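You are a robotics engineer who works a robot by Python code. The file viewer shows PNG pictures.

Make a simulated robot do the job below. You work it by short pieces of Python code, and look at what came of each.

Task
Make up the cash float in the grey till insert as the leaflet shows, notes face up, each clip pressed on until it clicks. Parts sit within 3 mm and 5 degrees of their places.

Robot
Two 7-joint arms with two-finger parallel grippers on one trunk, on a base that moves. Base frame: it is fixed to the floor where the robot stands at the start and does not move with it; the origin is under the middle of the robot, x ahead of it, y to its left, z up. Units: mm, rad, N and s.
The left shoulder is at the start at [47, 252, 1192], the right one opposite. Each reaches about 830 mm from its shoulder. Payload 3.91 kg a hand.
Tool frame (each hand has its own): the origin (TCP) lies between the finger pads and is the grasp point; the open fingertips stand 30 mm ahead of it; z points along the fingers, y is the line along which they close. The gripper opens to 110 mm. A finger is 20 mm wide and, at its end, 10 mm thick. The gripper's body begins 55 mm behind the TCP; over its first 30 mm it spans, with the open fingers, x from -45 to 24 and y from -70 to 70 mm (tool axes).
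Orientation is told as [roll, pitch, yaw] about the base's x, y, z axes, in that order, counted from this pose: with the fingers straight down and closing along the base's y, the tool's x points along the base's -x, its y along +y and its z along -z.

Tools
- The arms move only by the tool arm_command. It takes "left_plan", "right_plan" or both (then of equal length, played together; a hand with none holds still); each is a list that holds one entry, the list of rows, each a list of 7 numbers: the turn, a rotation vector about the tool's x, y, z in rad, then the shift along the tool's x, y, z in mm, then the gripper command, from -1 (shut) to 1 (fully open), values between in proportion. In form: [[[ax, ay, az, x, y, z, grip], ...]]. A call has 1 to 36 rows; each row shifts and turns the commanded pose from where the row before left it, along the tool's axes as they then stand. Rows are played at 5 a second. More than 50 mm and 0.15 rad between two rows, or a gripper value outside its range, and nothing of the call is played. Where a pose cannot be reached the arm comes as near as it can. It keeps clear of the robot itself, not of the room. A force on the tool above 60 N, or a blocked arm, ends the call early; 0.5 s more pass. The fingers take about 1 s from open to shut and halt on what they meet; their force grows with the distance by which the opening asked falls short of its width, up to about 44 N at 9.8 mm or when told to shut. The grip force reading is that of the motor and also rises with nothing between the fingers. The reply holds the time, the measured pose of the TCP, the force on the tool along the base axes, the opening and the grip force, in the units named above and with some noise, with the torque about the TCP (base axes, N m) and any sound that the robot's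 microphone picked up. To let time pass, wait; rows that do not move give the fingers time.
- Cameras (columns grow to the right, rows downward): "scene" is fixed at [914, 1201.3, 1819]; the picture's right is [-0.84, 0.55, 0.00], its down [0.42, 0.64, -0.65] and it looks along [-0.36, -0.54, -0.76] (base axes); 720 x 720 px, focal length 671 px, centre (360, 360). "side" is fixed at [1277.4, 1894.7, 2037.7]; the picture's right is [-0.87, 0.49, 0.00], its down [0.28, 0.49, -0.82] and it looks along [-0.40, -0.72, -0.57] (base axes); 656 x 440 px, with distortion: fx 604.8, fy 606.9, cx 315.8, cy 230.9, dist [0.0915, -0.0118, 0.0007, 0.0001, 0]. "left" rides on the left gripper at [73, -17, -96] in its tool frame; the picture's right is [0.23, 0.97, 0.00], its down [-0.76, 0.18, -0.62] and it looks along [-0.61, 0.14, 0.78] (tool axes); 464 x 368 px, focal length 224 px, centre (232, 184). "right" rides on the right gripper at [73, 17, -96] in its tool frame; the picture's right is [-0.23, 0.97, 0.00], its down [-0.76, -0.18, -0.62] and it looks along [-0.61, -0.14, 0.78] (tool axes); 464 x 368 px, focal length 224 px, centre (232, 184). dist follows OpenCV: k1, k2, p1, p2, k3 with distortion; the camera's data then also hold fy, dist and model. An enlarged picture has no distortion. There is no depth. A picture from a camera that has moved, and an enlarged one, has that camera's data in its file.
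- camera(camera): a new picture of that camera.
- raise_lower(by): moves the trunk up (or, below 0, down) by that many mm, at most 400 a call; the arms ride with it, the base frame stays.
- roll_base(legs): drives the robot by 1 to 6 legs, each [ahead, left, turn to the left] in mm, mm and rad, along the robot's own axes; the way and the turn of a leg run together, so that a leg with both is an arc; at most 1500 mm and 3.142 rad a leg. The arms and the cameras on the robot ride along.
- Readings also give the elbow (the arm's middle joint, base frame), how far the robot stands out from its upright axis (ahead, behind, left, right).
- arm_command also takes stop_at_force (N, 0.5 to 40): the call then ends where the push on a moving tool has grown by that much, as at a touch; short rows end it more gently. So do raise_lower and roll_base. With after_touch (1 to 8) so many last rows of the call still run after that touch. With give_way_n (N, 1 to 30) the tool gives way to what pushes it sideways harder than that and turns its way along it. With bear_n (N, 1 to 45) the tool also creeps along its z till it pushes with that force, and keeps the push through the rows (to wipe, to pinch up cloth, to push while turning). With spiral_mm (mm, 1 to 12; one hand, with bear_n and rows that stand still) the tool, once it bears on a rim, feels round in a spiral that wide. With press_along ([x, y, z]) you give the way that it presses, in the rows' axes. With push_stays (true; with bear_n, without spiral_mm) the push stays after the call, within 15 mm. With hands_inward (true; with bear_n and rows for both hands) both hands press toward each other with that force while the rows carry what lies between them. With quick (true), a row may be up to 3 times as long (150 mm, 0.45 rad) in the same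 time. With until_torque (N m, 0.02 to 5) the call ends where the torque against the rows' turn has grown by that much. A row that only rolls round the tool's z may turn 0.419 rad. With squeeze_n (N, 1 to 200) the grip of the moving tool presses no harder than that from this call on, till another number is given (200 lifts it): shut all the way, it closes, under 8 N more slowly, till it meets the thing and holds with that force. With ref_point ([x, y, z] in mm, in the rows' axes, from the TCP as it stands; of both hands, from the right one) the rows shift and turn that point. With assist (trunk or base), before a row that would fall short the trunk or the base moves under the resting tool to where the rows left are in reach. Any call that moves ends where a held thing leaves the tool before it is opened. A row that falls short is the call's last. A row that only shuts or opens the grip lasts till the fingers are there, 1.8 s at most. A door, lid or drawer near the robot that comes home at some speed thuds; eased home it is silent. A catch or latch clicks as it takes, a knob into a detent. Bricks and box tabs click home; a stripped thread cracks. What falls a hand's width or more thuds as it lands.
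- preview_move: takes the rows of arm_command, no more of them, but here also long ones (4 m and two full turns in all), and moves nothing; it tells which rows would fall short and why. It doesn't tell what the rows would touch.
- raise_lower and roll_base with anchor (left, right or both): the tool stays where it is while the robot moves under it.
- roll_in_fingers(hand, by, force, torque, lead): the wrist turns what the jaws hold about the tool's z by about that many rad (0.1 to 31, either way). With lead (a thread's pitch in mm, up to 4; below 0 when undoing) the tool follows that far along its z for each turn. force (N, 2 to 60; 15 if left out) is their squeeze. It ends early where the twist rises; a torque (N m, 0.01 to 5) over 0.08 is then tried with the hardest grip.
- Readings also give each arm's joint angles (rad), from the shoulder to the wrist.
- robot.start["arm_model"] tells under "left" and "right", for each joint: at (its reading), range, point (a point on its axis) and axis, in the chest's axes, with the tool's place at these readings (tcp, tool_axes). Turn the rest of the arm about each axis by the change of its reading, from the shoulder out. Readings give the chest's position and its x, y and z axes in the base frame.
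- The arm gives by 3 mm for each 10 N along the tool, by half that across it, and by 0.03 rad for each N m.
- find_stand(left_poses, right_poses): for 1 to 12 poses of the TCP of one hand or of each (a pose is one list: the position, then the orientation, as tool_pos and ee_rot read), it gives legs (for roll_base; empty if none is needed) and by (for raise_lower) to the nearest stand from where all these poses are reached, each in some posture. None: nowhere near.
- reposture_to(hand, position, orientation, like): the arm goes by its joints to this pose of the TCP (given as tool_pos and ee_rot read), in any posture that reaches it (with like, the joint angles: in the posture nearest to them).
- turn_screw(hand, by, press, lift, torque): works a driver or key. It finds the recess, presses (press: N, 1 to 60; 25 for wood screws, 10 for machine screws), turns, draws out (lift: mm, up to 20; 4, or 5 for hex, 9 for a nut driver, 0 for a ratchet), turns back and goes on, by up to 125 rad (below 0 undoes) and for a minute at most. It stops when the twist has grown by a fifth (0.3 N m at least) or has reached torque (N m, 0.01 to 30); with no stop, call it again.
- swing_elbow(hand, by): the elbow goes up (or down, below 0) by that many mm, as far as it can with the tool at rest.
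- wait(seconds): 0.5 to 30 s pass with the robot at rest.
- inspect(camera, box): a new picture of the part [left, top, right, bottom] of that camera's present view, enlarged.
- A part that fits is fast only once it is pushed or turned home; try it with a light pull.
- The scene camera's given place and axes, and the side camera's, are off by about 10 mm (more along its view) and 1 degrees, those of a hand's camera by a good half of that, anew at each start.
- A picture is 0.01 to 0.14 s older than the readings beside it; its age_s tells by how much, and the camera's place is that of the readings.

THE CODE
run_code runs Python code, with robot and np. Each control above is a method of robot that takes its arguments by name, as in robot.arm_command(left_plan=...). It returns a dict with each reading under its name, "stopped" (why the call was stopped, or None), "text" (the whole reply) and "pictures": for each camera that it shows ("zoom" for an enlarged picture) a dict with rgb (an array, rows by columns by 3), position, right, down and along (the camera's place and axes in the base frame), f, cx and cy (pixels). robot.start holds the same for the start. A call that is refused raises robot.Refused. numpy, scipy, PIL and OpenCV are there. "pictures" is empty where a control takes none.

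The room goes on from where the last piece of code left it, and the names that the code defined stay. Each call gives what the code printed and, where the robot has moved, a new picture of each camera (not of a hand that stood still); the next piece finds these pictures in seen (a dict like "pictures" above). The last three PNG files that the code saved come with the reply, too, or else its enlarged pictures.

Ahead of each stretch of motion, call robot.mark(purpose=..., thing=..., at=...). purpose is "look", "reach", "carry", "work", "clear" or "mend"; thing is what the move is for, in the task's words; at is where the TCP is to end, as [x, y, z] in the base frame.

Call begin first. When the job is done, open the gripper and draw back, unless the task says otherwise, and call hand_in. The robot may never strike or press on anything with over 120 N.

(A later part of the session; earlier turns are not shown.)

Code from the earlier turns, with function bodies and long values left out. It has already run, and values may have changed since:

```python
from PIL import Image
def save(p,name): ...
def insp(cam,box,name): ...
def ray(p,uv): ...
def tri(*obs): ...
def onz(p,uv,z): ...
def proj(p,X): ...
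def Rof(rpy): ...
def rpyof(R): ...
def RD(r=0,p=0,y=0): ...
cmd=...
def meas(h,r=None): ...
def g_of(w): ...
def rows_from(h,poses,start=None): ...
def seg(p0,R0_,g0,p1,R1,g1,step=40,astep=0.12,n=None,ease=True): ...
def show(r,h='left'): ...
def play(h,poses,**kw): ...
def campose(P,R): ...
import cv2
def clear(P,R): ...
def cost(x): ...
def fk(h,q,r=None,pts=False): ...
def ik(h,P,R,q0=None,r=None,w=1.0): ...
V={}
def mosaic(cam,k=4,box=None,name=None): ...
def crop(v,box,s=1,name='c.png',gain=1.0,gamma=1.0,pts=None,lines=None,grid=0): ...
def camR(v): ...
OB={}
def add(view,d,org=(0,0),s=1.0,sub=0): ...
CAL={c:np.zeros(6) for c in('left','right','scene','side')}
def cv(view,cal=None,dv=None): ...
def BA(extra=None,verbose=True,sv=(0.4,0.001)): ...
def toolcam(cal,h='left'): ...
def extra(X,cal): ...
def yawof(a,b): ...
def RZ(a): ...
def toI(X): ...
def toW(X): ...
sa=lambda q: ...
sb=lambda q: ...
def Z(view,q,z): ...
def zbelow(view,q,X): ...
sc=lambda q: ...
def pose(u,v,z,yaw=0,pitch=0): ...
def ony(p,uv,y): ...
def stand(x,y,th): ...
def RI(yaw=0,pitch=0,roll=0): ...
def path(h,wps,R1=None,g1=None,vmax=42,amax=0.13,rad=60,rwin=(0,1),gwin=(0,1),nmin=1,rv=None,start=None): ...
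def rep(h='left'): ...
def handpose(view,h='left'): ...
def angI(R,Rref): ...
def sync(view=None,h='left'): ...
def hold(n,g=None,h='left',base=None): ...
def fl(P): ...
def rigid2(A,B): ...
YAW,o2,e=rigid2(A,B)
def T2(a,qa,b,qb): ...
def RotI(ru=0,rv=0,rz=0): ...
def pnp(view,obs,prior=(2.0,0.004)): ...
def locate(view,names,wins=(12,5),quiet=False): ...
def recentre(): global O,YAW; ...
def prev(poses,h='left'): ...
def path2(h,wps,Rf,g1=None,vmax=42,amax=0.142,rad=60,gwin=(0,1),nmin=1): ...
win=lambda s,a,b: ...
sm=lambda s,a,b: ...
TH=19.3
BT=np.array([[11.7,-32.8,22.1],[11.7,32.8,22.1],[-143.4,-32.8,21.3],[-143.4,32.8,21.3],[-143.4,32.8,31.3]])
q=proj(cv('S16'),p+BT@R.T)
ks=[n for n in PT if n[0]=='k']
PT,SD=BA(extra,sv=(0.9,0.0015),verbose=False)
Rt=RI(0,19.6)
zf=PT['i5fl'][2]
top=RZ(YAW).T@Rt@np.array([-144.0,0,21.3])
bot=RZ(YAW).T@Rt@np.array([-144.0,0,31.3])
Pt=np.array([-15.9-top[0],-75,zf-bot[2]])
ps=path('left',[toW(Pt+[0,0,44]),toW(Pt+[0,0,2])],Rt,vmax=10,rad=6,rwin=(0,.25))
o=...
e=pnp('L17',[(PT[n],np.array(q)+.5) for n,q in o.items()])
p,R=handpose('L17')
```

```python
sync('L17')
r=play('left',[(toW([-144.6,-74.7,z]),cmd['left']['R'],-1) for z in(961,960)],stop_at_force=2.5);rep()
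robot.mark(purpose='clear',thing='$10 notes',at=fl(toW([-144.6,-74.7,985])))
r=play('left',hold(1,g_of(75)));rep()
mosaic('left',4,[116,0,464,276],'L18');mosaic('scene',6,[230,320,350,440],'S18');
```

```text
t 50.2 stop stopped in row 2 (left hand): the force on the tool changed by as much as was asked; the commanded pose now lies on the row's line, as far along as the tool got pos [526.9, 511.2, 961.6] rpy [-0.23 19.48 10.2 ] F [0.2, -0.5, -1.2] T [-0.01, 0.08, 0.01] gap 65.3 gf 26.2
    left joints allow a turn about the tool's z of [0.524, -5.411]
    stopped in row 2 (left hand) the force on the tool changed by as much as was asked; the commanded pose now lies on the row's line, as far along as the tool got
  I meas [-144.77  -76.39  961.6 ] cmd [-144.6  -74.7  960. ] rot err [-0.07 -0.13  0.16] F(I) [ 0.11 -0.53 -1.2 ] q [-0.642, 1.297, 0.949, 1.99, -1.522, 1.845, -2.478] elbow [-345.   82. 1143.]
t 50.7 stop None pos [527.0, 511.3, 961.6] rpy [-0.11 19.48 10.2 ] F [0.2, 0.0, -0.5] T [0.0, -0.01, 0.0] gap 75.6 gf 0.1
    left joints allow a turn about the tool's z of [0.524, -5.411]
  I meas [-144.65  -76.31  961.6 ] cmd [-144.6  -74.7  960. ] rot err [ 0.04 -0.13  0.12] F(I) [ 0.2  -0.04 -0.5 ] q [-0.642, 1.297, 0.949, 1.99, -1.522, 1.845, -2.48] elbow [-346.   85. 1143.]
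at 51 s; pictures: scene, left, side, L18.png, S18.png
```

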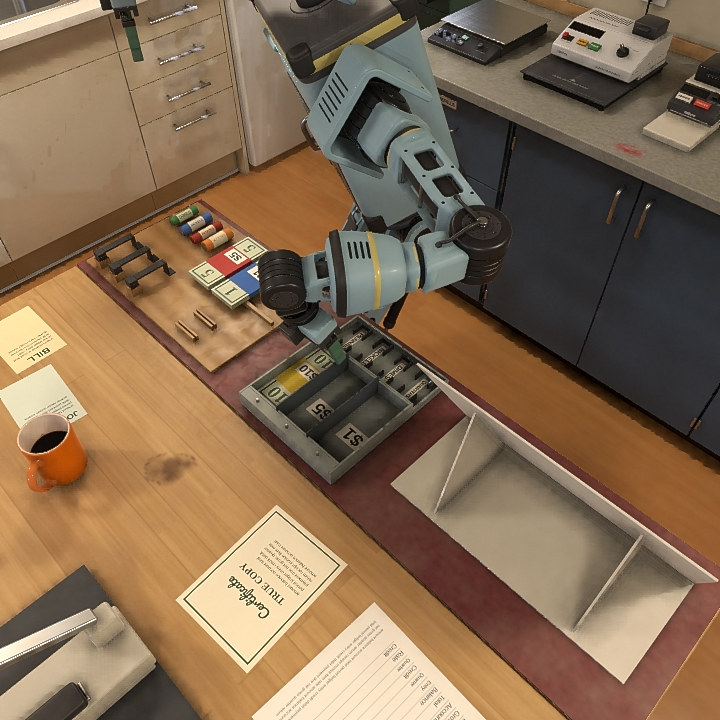

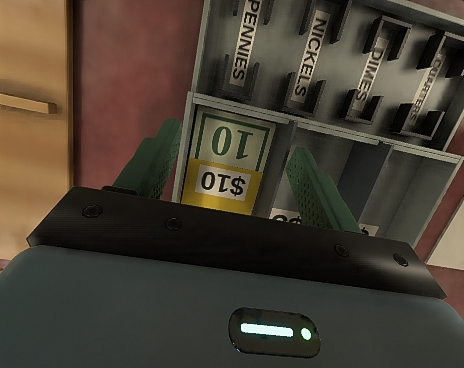

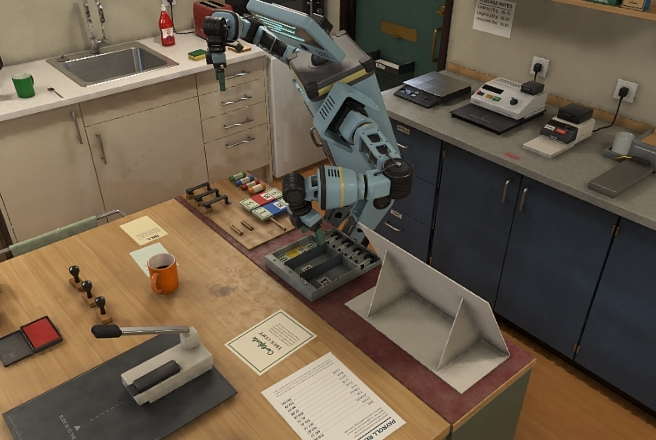

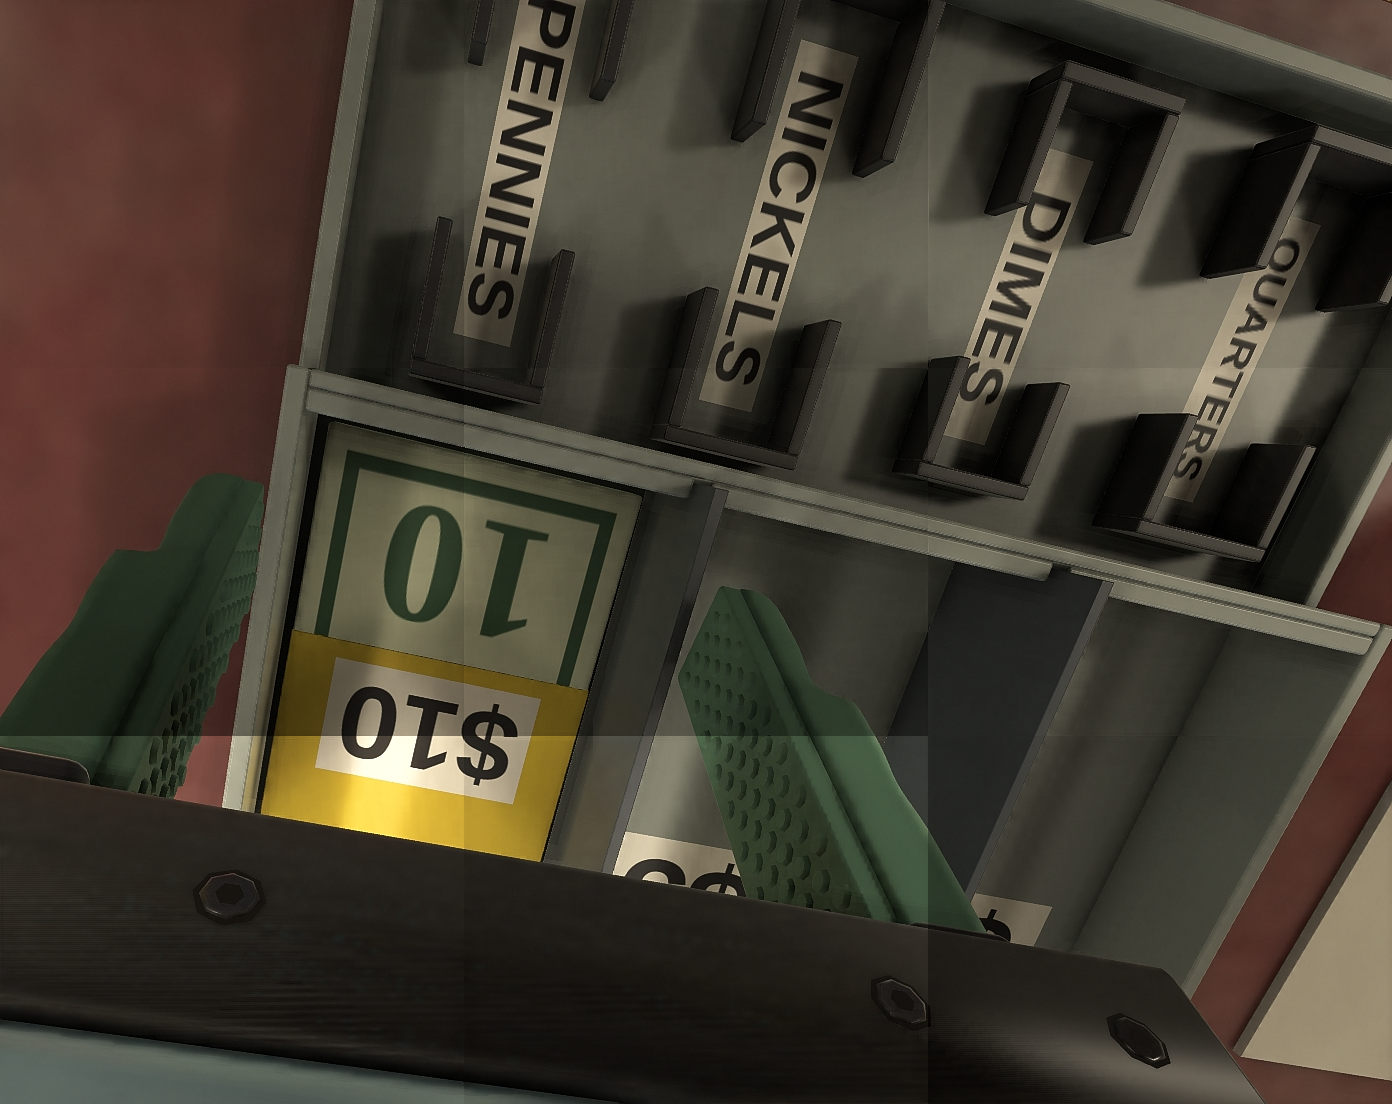

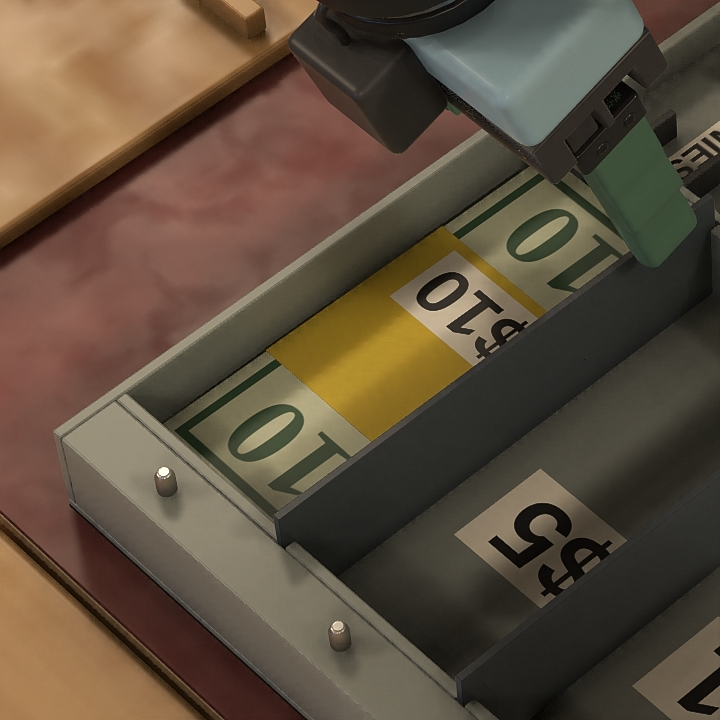

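```python
o=dict(kpfl=(510,346),kpfr=(454,334),knnr=(802,40),knnl=(858,57),knfl=(751,411),knfr=(699,400),kdnl=(1093,160),kqnl=(1321,224),i1nl=(1051,907),nnr=(287,365),nnl=(1393,626))
e=pnp('L18',[(PT[n],np.array(q)+.5) for n,q in o.items()]);print(e)
p,R=handpose('L18');print('hand',toI(p),angI(R,Rt))
zb=892.6
print('L18 near corners',Z('L18',(329,423),892.3),Z('L18',(641,497),892.3),'strap',Z('L18',(293,630),zb),Z('L18',(587,691),zb),'label',Z('L18',(336,658),zb),Z('L18',(539,699),zb))
print('S18 strap',Z('S18',(442,226),zb),Z('S18',(266,352),zb),'label',Z('S18',(455,251),zb),Z('S18',(390,296),zb))
print('tray strap',Z('S0',sb((1351,646)),907.2),Z('S0',sb((1152,774)),907.2),toI(PT['b10nr']),toI(PT['b10fr']))
print('walls',Z('L18',(306,411),913.7),Z('L18',(690,498),913.7),Z('L18',(240,810),913.7),Z('L18',(712,488),926),Z('L18',(1365,655),913.7))
```

```text
[0.78 1.74 0.86 0.68 3.68 1.42 1.93 0.77 1.22 2.71 3.98]
hand [-144.65  -75.05  961.47] [-0.2  -0.12 -0.2 ]
L18 near corners [-174.16 -107.96  892.3 ] [-173.81  -42.24  892.3 ] strap [-131.31 -108.33  892.6 ] [-130.74  -42.43  892.6 ] label [-127.07  -98.35  892.6 ] [-126.79  -52.6   892.6 ]
S18 strap [-131.91 -108.95  892.6 ] [ -61.86 -108.95  892.6 ] label [-128.   -98.6  892.6] [-102.27  -99.15  892.6 ]
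tray strap [-207.99 -280.72  907.2 ] [-137.7  -280.19  907.2 ] [-250.2  -280.41  906.46] [ -95.54 -280.74  906.65]
walls [-175.65 -110.72  913.7 ] [-176.04  -39.    913.7 ] [ -97.59 -111.42  913.7 ] [-178.59  -39.76  926.  ] [-176.08  111.27  913.7 ]
at 51 s; pictures: none, as the robot has not moved
```

```python
sync('L18')
robot.mark(purpose='reach',thing='$1 notes',at=fl(toW([-126.3,-330.2,929.3])))
ps=path2('left',[toW([-140,-90,990]),toW([-126.3,-330.2,985]),toW([-126.3,-330.2,945])],lambda s:RI(180*s,19.5*(1-sm(s,0.05,0.6))),g1=g_of(68.5),rad=[25,30],gwin=(0.3,0.5))
prev(ps)
FC=np.array([[x,y,30] for x in(10,-10) for y in(-48,48)])
print([round(min((P+R@c)[2] for c in FC)) for P,R,g in ps])
r=play('left',ps);rep()
mosaic('left',4,[116,0,464,276],'L19');
```

```text
26 every row is in reach
[933, 940, 950, 956, 958, 958, 957, 957, 957, 957, 957, 957, 957, 957, 957, 957, 956, 956, 956, 956, 954, 949, 939, 927, 919, 915]
t 56.2 stop None pos [591.7, 265.5, 945.2] rpy [  -0.34   -0.06 -169.65] F [-0.8, -0.1, 0.0] T [-0.02, -0.01, 0.0] gap 68.7 gf 0.1
    left joints allow a turn about the tool's z of [4.538, -1.396]
  I meas [-125.06 -329.72  945.2 ] cmd [-126.3 -330.2  945. ] rot err [0.34 0.06 0.02] F(I) [-0.8   0.05  0.  ] q [-0.771, 2.054, 0.857, 2.224, -1.606, 1.201, 1.518] elbow [-171.  -46. 1250.]
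at 56 s; pictures: scene, left, side, L19.png
```

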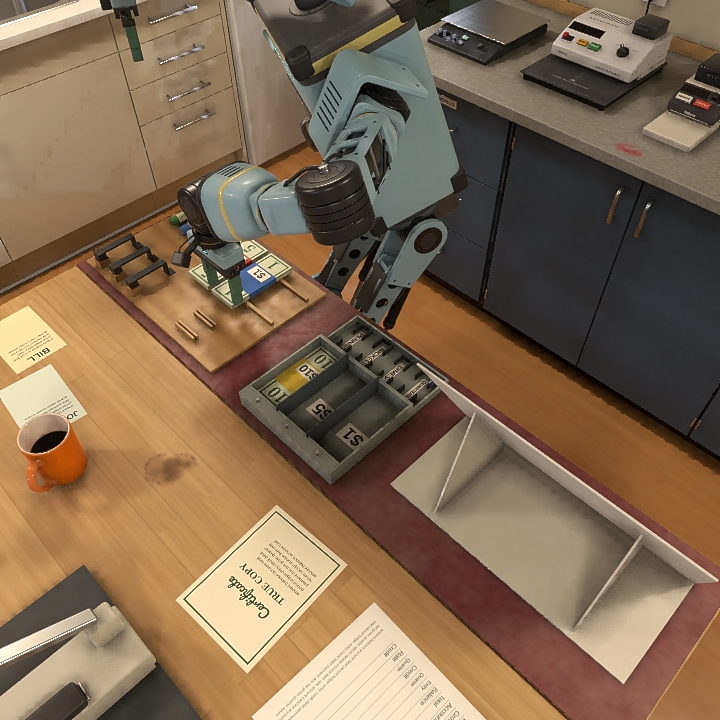

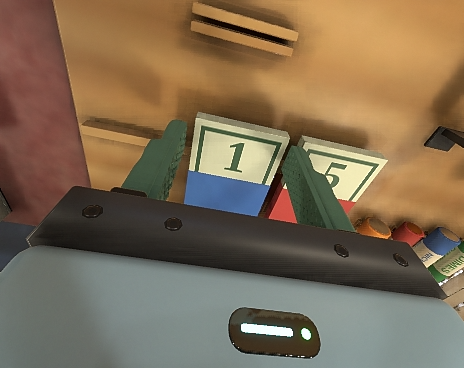

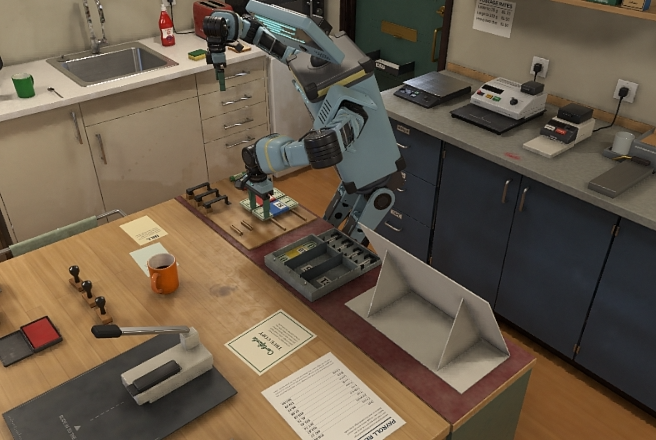

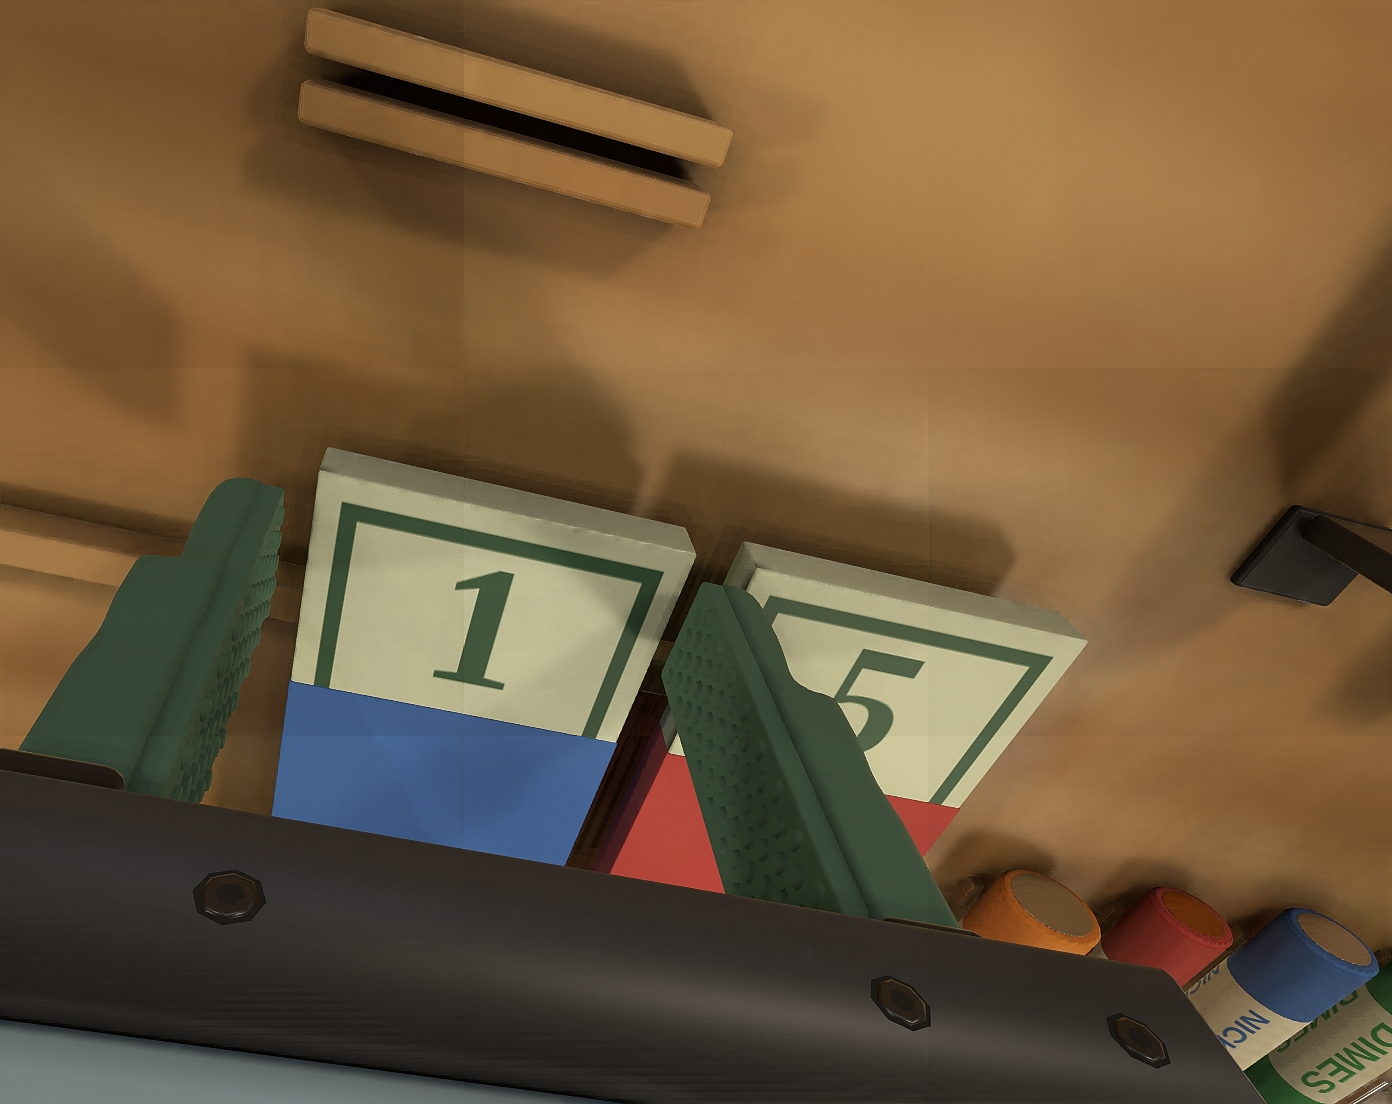

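```python
def tcam(view): v=V[view];return dict(toolcam(CAL['left']),f=v['f'],cx=v['cx'],cy=v['cy'])
o=dict(b1fl=(320,469),b1fr=(696,555),b5fl=(756,569),b5fr=(1088,641))
e=pnp('L19',[(PT[n],np.array(q)+.5) for n,q in o.items()],prior=(1.0,0.002));print(e)
p,R=handpose('L19');print('hand',toI(p),angI(R,RI(180)))
for n,q in o.items(): print(n,R.T@(PT[n]-p),onz(tcam('L19'),np.array(q)+.5,(R.T@(PT[n]-p))[2]))
print('finger',[onz(tcam('L19'),np.array(q)+.5,30) for q in[(702,583),(662,675),(284,489)]])
print('L14 finger & bundle',[onz(tcam('L14'),np.array(q)+.5,22.1) for q in[(293,135),(703,229)]])
crop('L19',[620,500,860,780],4,'a.png',gamma=0.7,grid=20,pts=proj(tcam('L19'),np.array([[10,34.35,30],[-10,34.35,30],[10,44.35,30],[10,44.35,20],[10,34.35,20]])))
```

```text
[0.38 1.06 0.63 2.18]
hand [-124.63 -328.95  944.73] [ 0.35 -0.03 -0.17]
b1fl [ 10.42 -30.49  38.43] [ 10.47 -30.45  38.43]
b1fr [10.85 34.99 37.84] [10.65 35.01 37.84]
b5fl [10.74 46.23 37.7 ] [10.66 46.18 37.7 ]
b5fr [ 11.12 111.66  37.18] [ 11.55 111.46  37.18]
finger [array([ 9.45, 34.93, 30.  ]), array([-9.63, 35.24, 30.  ]), array([  9.57, -34.87,  30.  ])]
L14 finger & bundle [array([ 11.38, -32.45,  22.1 ]), array([10.83, 32.8 , 22.1 ])]
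at 56 s; pictures: a.png
```

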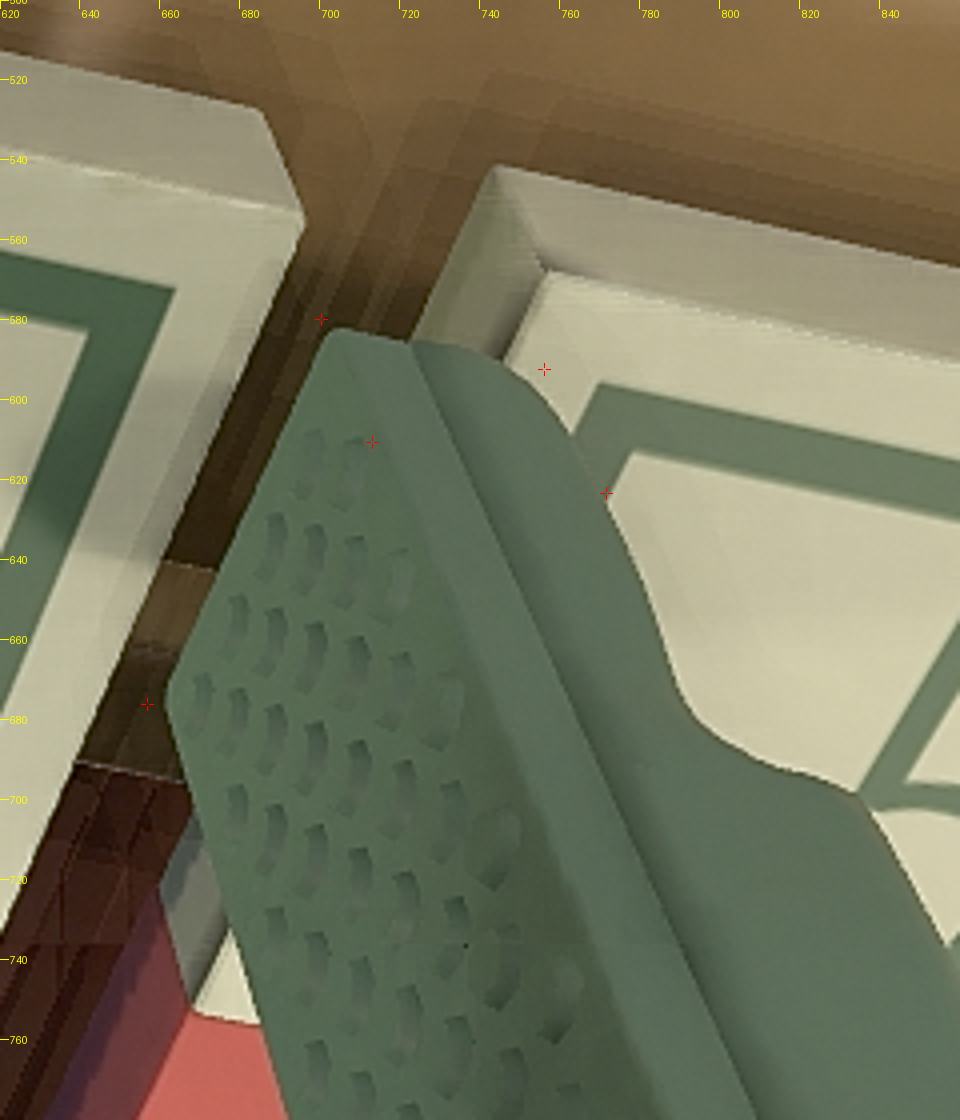

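```python
sync('L19')
P0,Rk=cmd['left']['p'],cmd['left']['R']
ps=[(P0+Rk@np.array(d),Rk,cmd['left']['g']) for d in([-0.5,1.3,2],[-0.5,1.3,5],[-0.5,1.3,8],[-0.5,1.3,11],[-0.5,1.3,14],[-0.5,1.3,15.8])]
r=play('left',ps,stop_at_force=3);rep()
mosaic('left',4,[116,92,348,276],'L20');
```

```text
t 57.6 stop stopped in row 4 (left hand): the force on the tool changed by as much as was asked; the commanded pose now lies on the row's line, as far along as the tool got pos [592.1, 266.2, 939.1] rpy [  -0.23   -0.06 -169.77] F [0.8, -0.3, 0.5] T [0.02, -0.01, 0.02] gap 68.7 gf 0.1
    left joints allow a turn about the tool's z of [4.538, -1.396]
    stopped in row 4 (left hand) the force on the tool changed by as much as was asked; the commanded pose now lies on the row's line, as far along as the tool got
  I meas [-124.54 -329.11  939.1 ] cmd [-125.12 -330.15  928.93] rot err [-0.12  0.09  0.07] F(I) [ 0.73 -0.44  0.5 ] q [-0.782, 2.059, 0.848, 2.22, -1.618, 1.187, 1.52] elbow [-169.  -48. 1249.]
at 58 s; pictures: scene, left, side, L20.png
```

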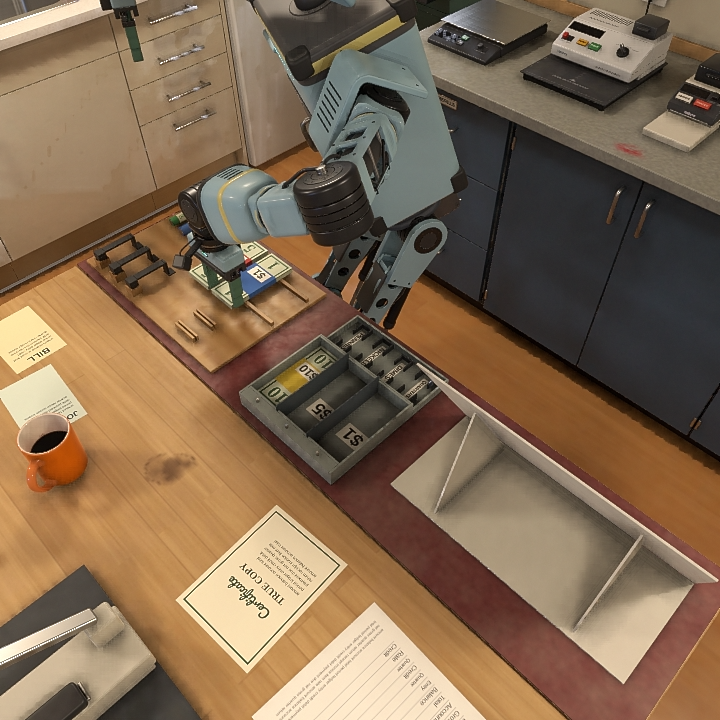

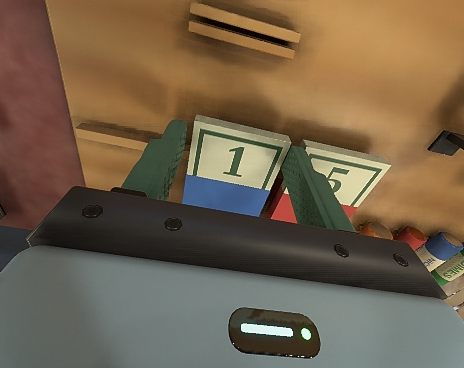

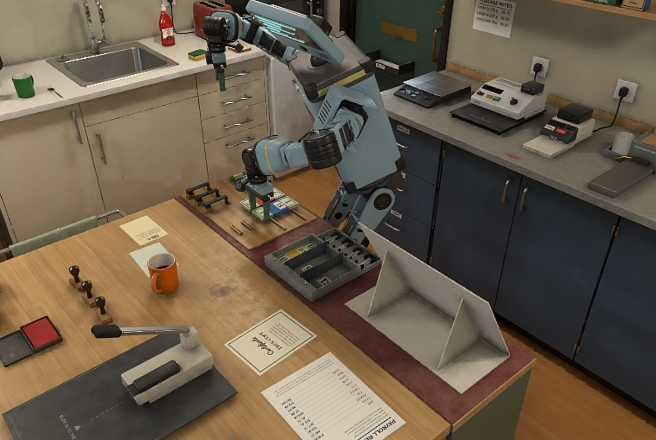

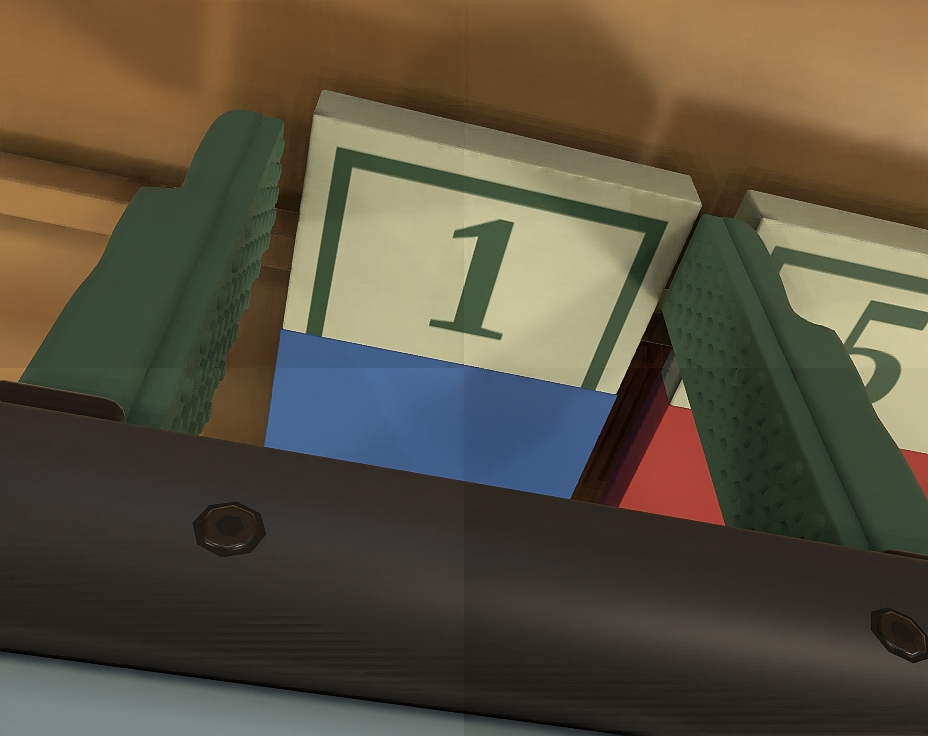

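```python
def depth_by_width(view,qa,qb,w):
    c=tcam(view);zs=np.linspace(10,70,601)
    d=np.array([np.linalg.norm(onz(c,np.array(qa)+.5,z)-onz(c,np.array(qb)+.5,z)) for z in zs]);z=zs[np.argmin(abs(d-w))]
    return z,onz(c,np.array(qa)+.5,z),onz(c,np.array(qb)+.5,z)
print('L19',depth_by_width('L19',(320,469),(696,555),65.5),depth_by_width('L19',(290,680),(617,741),66.1))
z,a,b=depth_by_width('L20',(314,113),(702,204),65.5);print('L20',z,a,b,depth_by_width('L20',(281,328),(617,393),66.1))
print('b5fl',onz(tcam('L20'),(763.5,218.5),z))
crop('L20',[620,150,860,430],4,'a.png',gamma=0.7,grid=20)
```

```text
L19 (np.float64(38.0), array([ 10.66, -30.42,  38.  ]), array([10.59, 35.07, 38.  ])) (np.float64(38.2), array([-32.54, -30.38,  38.2 ]), array([-31.97,  35.72,  38.2 ]))
L20 31.8 [ 11.17 -30.62  31.8 ] [10.56 34.85 31.8 ] (np.float64(32.0), array([-32.02, -31.15,  32.  ]), array([-32.23,  34.97,  32.  ]))
b5fl [10.51 45.93 31.8 ]
at 58 s; pictures: a.png
```

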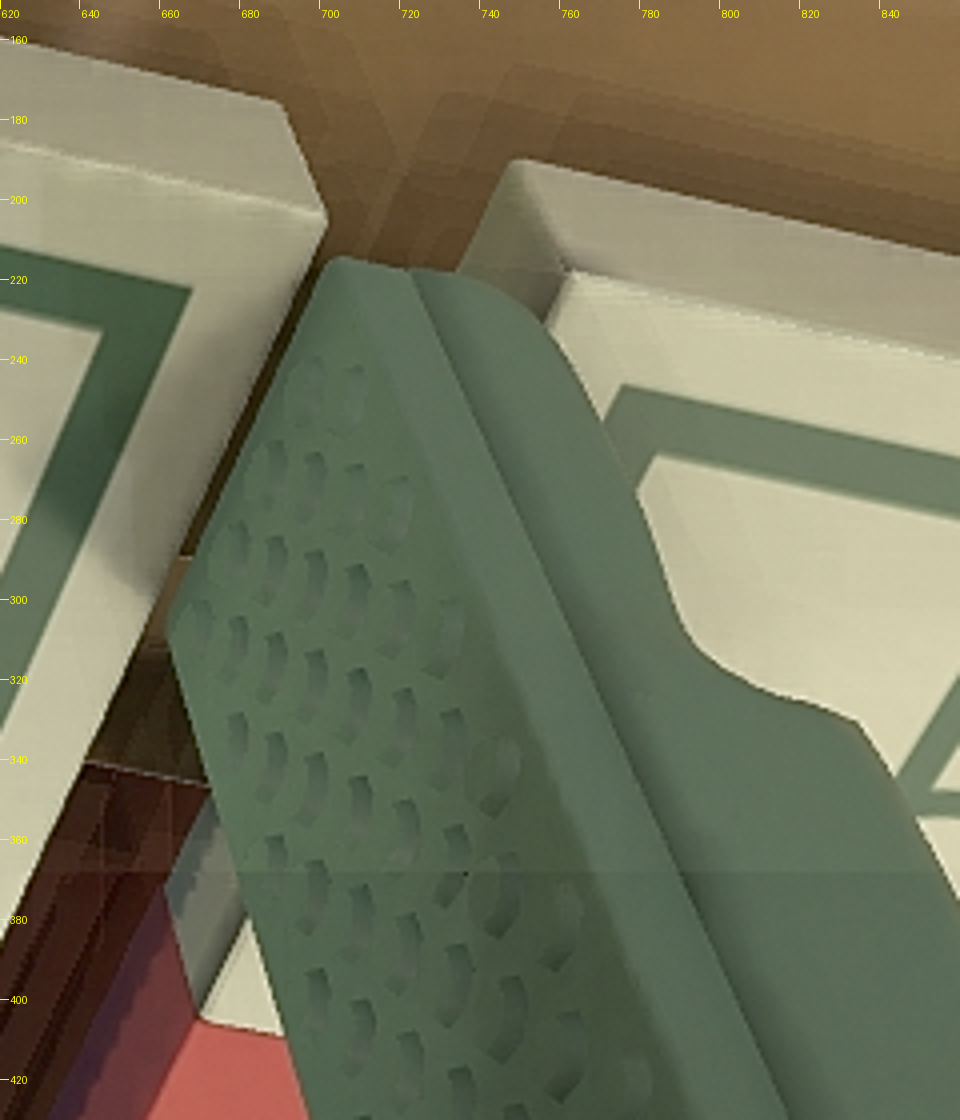

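```python
P0=cmd['left']['p'].copy();P0[2]=938.6;cmd['left']['p']=P0
r=play('left',[(P0+Rk@np.array([-0.4,1.2,0]),Rk,cmd['left']['g'])]);rep()
mosaic('left',4,[116,92,348,184],'L21')
crop('L21',[280,80,860,368],2.5,'a.png',gamma=0.7,grid=20)
```

```text
t 58.0 stop None pos [591.5, 264.2, 939.8] rpy [  -0.34   -0.06 -169.77] F [0.6, 0.1, -0.3] T [-0.04, 0.0, 0.01] gap 68.7 gf 0.0
    left joints allow a turn about the tool's z of [4.538, -1.396]
  I meas [-125.49 -330.97  939.8 ] cmd [-125.53 -331.35  938.59] rot err [-0.01  0.09  0.07] F(I) [ 0.61 -0.01 -0.3 ] q [-0.782, 2.063, 0.848, 2.222, -1.618, 1.187, 1.524] elbow [-170.  -51. 1248.]
at 58 s; pictures: scene, side, L21.png, a.png
```

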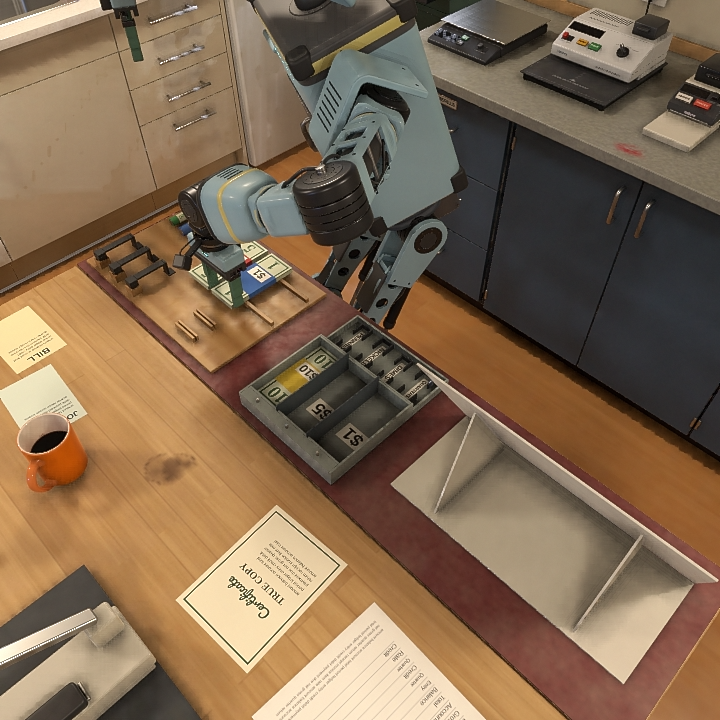

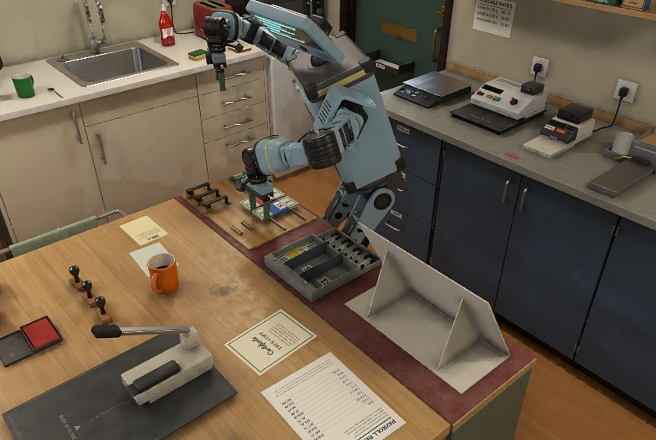

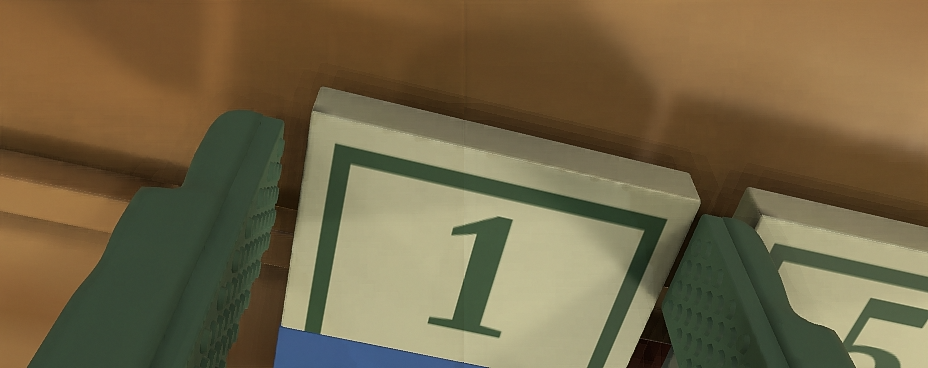

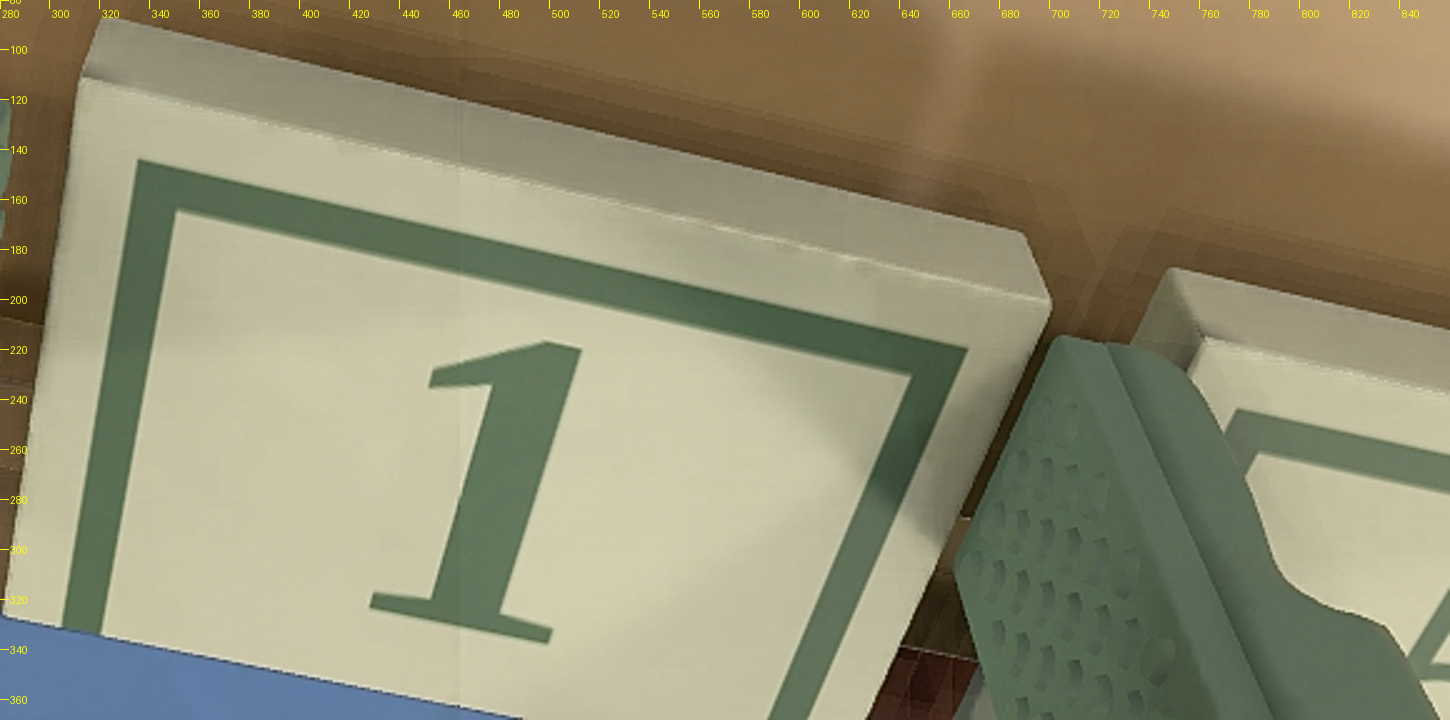

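```python
print(depth_by_width('L21',(312,110.5),(700.5,201),65.5))
r=play('left',[(cmd['left']['p']+Rk@np.array([0,0.9,0]),Rk,cmd['left']['g'])]);rep()
mosaic('left',4,[116,92,348,184],'L22')
crop('L22',[280,80,860,368],2.5,'a.png',gamma=0.7,grid=20)
```

```text
(np.float64(32.1), array([ 11.37, -31.  ,  32.1 ]), array([10.89, 34.51, 32.1 ]))
t 58.4 stop None pos [591.7, 263.1, 938.3] rpy [  -0.34    0.11 -169.88] F [-0.5, -0.1, -0.3] T [0.0, 0.01, 0.02] gap 68.7 gf 0.1
    left joints allow a turn about the tool's z of [4.538, -1.396]
  I meas [-125.49 -332.09  938.3 ] cmd [-125.53 -332.25  938.59] rot err [-0.01 -0.08 -0.04] F(I) [-0.51 -0.01 -0.3 ] q [-0.784, 2.068, 0.85, 2.22, -1.616, 1.185, 1.527] elbow [-166.  -51. 1246.]
at 58 s; pictures: scene, side, L22.png, a.png
```

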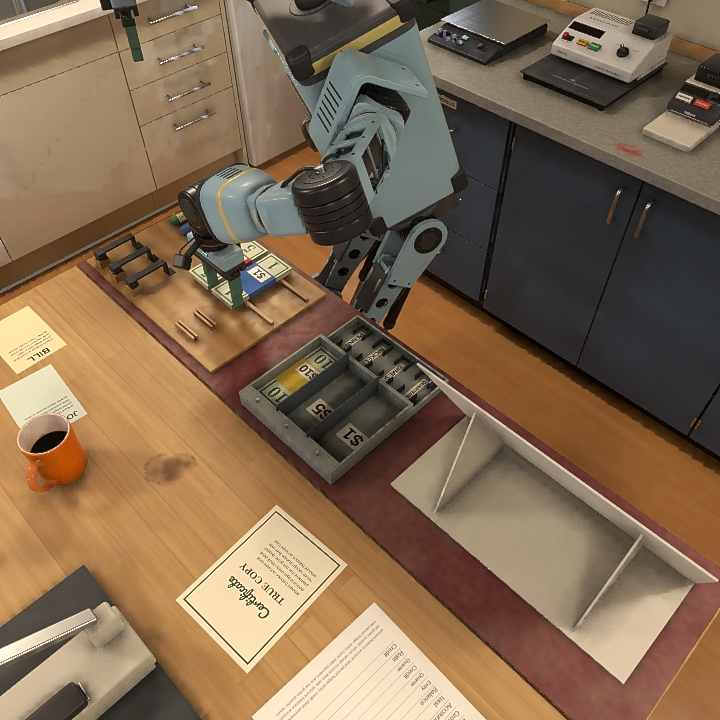

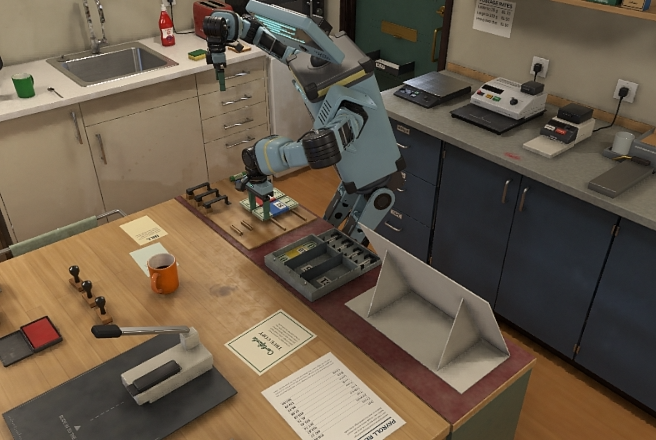

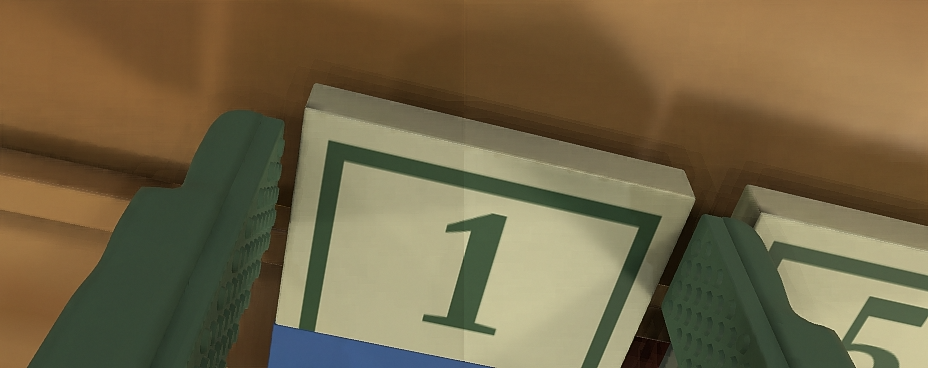

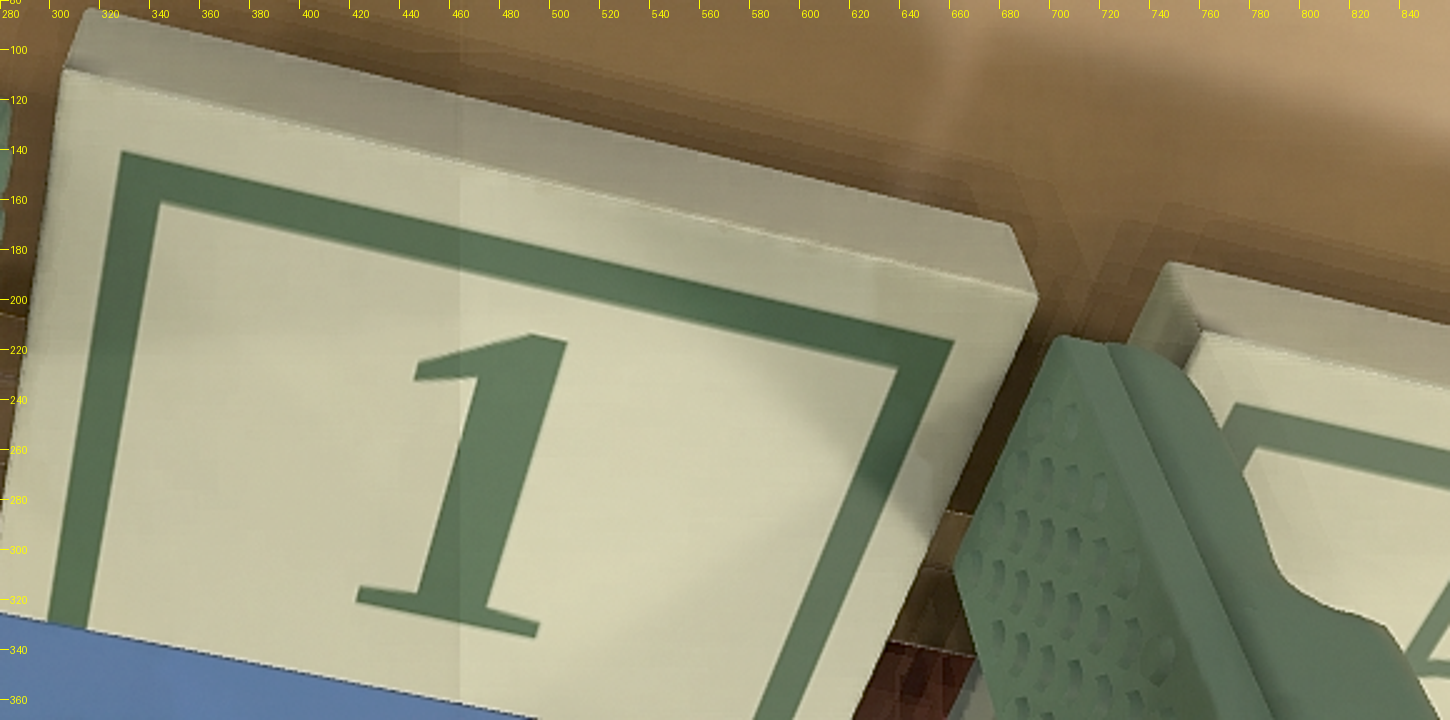

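```python
mosaic('scene',6,[170,220,290,340],'S22')
a=V['S22'];b=V['S0'];ox=int(round(b['cx']-a['cx']));oy=int(round(b['cy']-a['cy']))
old=b['rgb'][oy:oy+720,ox:ox+720]
g0=cv2.cvtColor(old,cv2.COLOR_RGB2GRAY).astype(float);g1=cv2.cvtColor(a['rgb'],cv2.COLOR_RGB2GRAY).astype(float)
d=np.dstack([g0,g1,g1]).astype(np.uint8)
Image.fromarray(d).resize((1440,1440),Image.BICUBIC).save('a.png')
print(depth_by_width('L22',(305.5,107.5),(695,198),65.5),onz(tcam('L22'),(761,213.5),32))
```

```text
(np.float64(32.2), array([ 11.57, -32.07,  32.2 ]), array([11.15, 33.44, 32.2 ])) [11.2  45.21 32.  ]
at 58 s; pictures: S22.png, a.png
```

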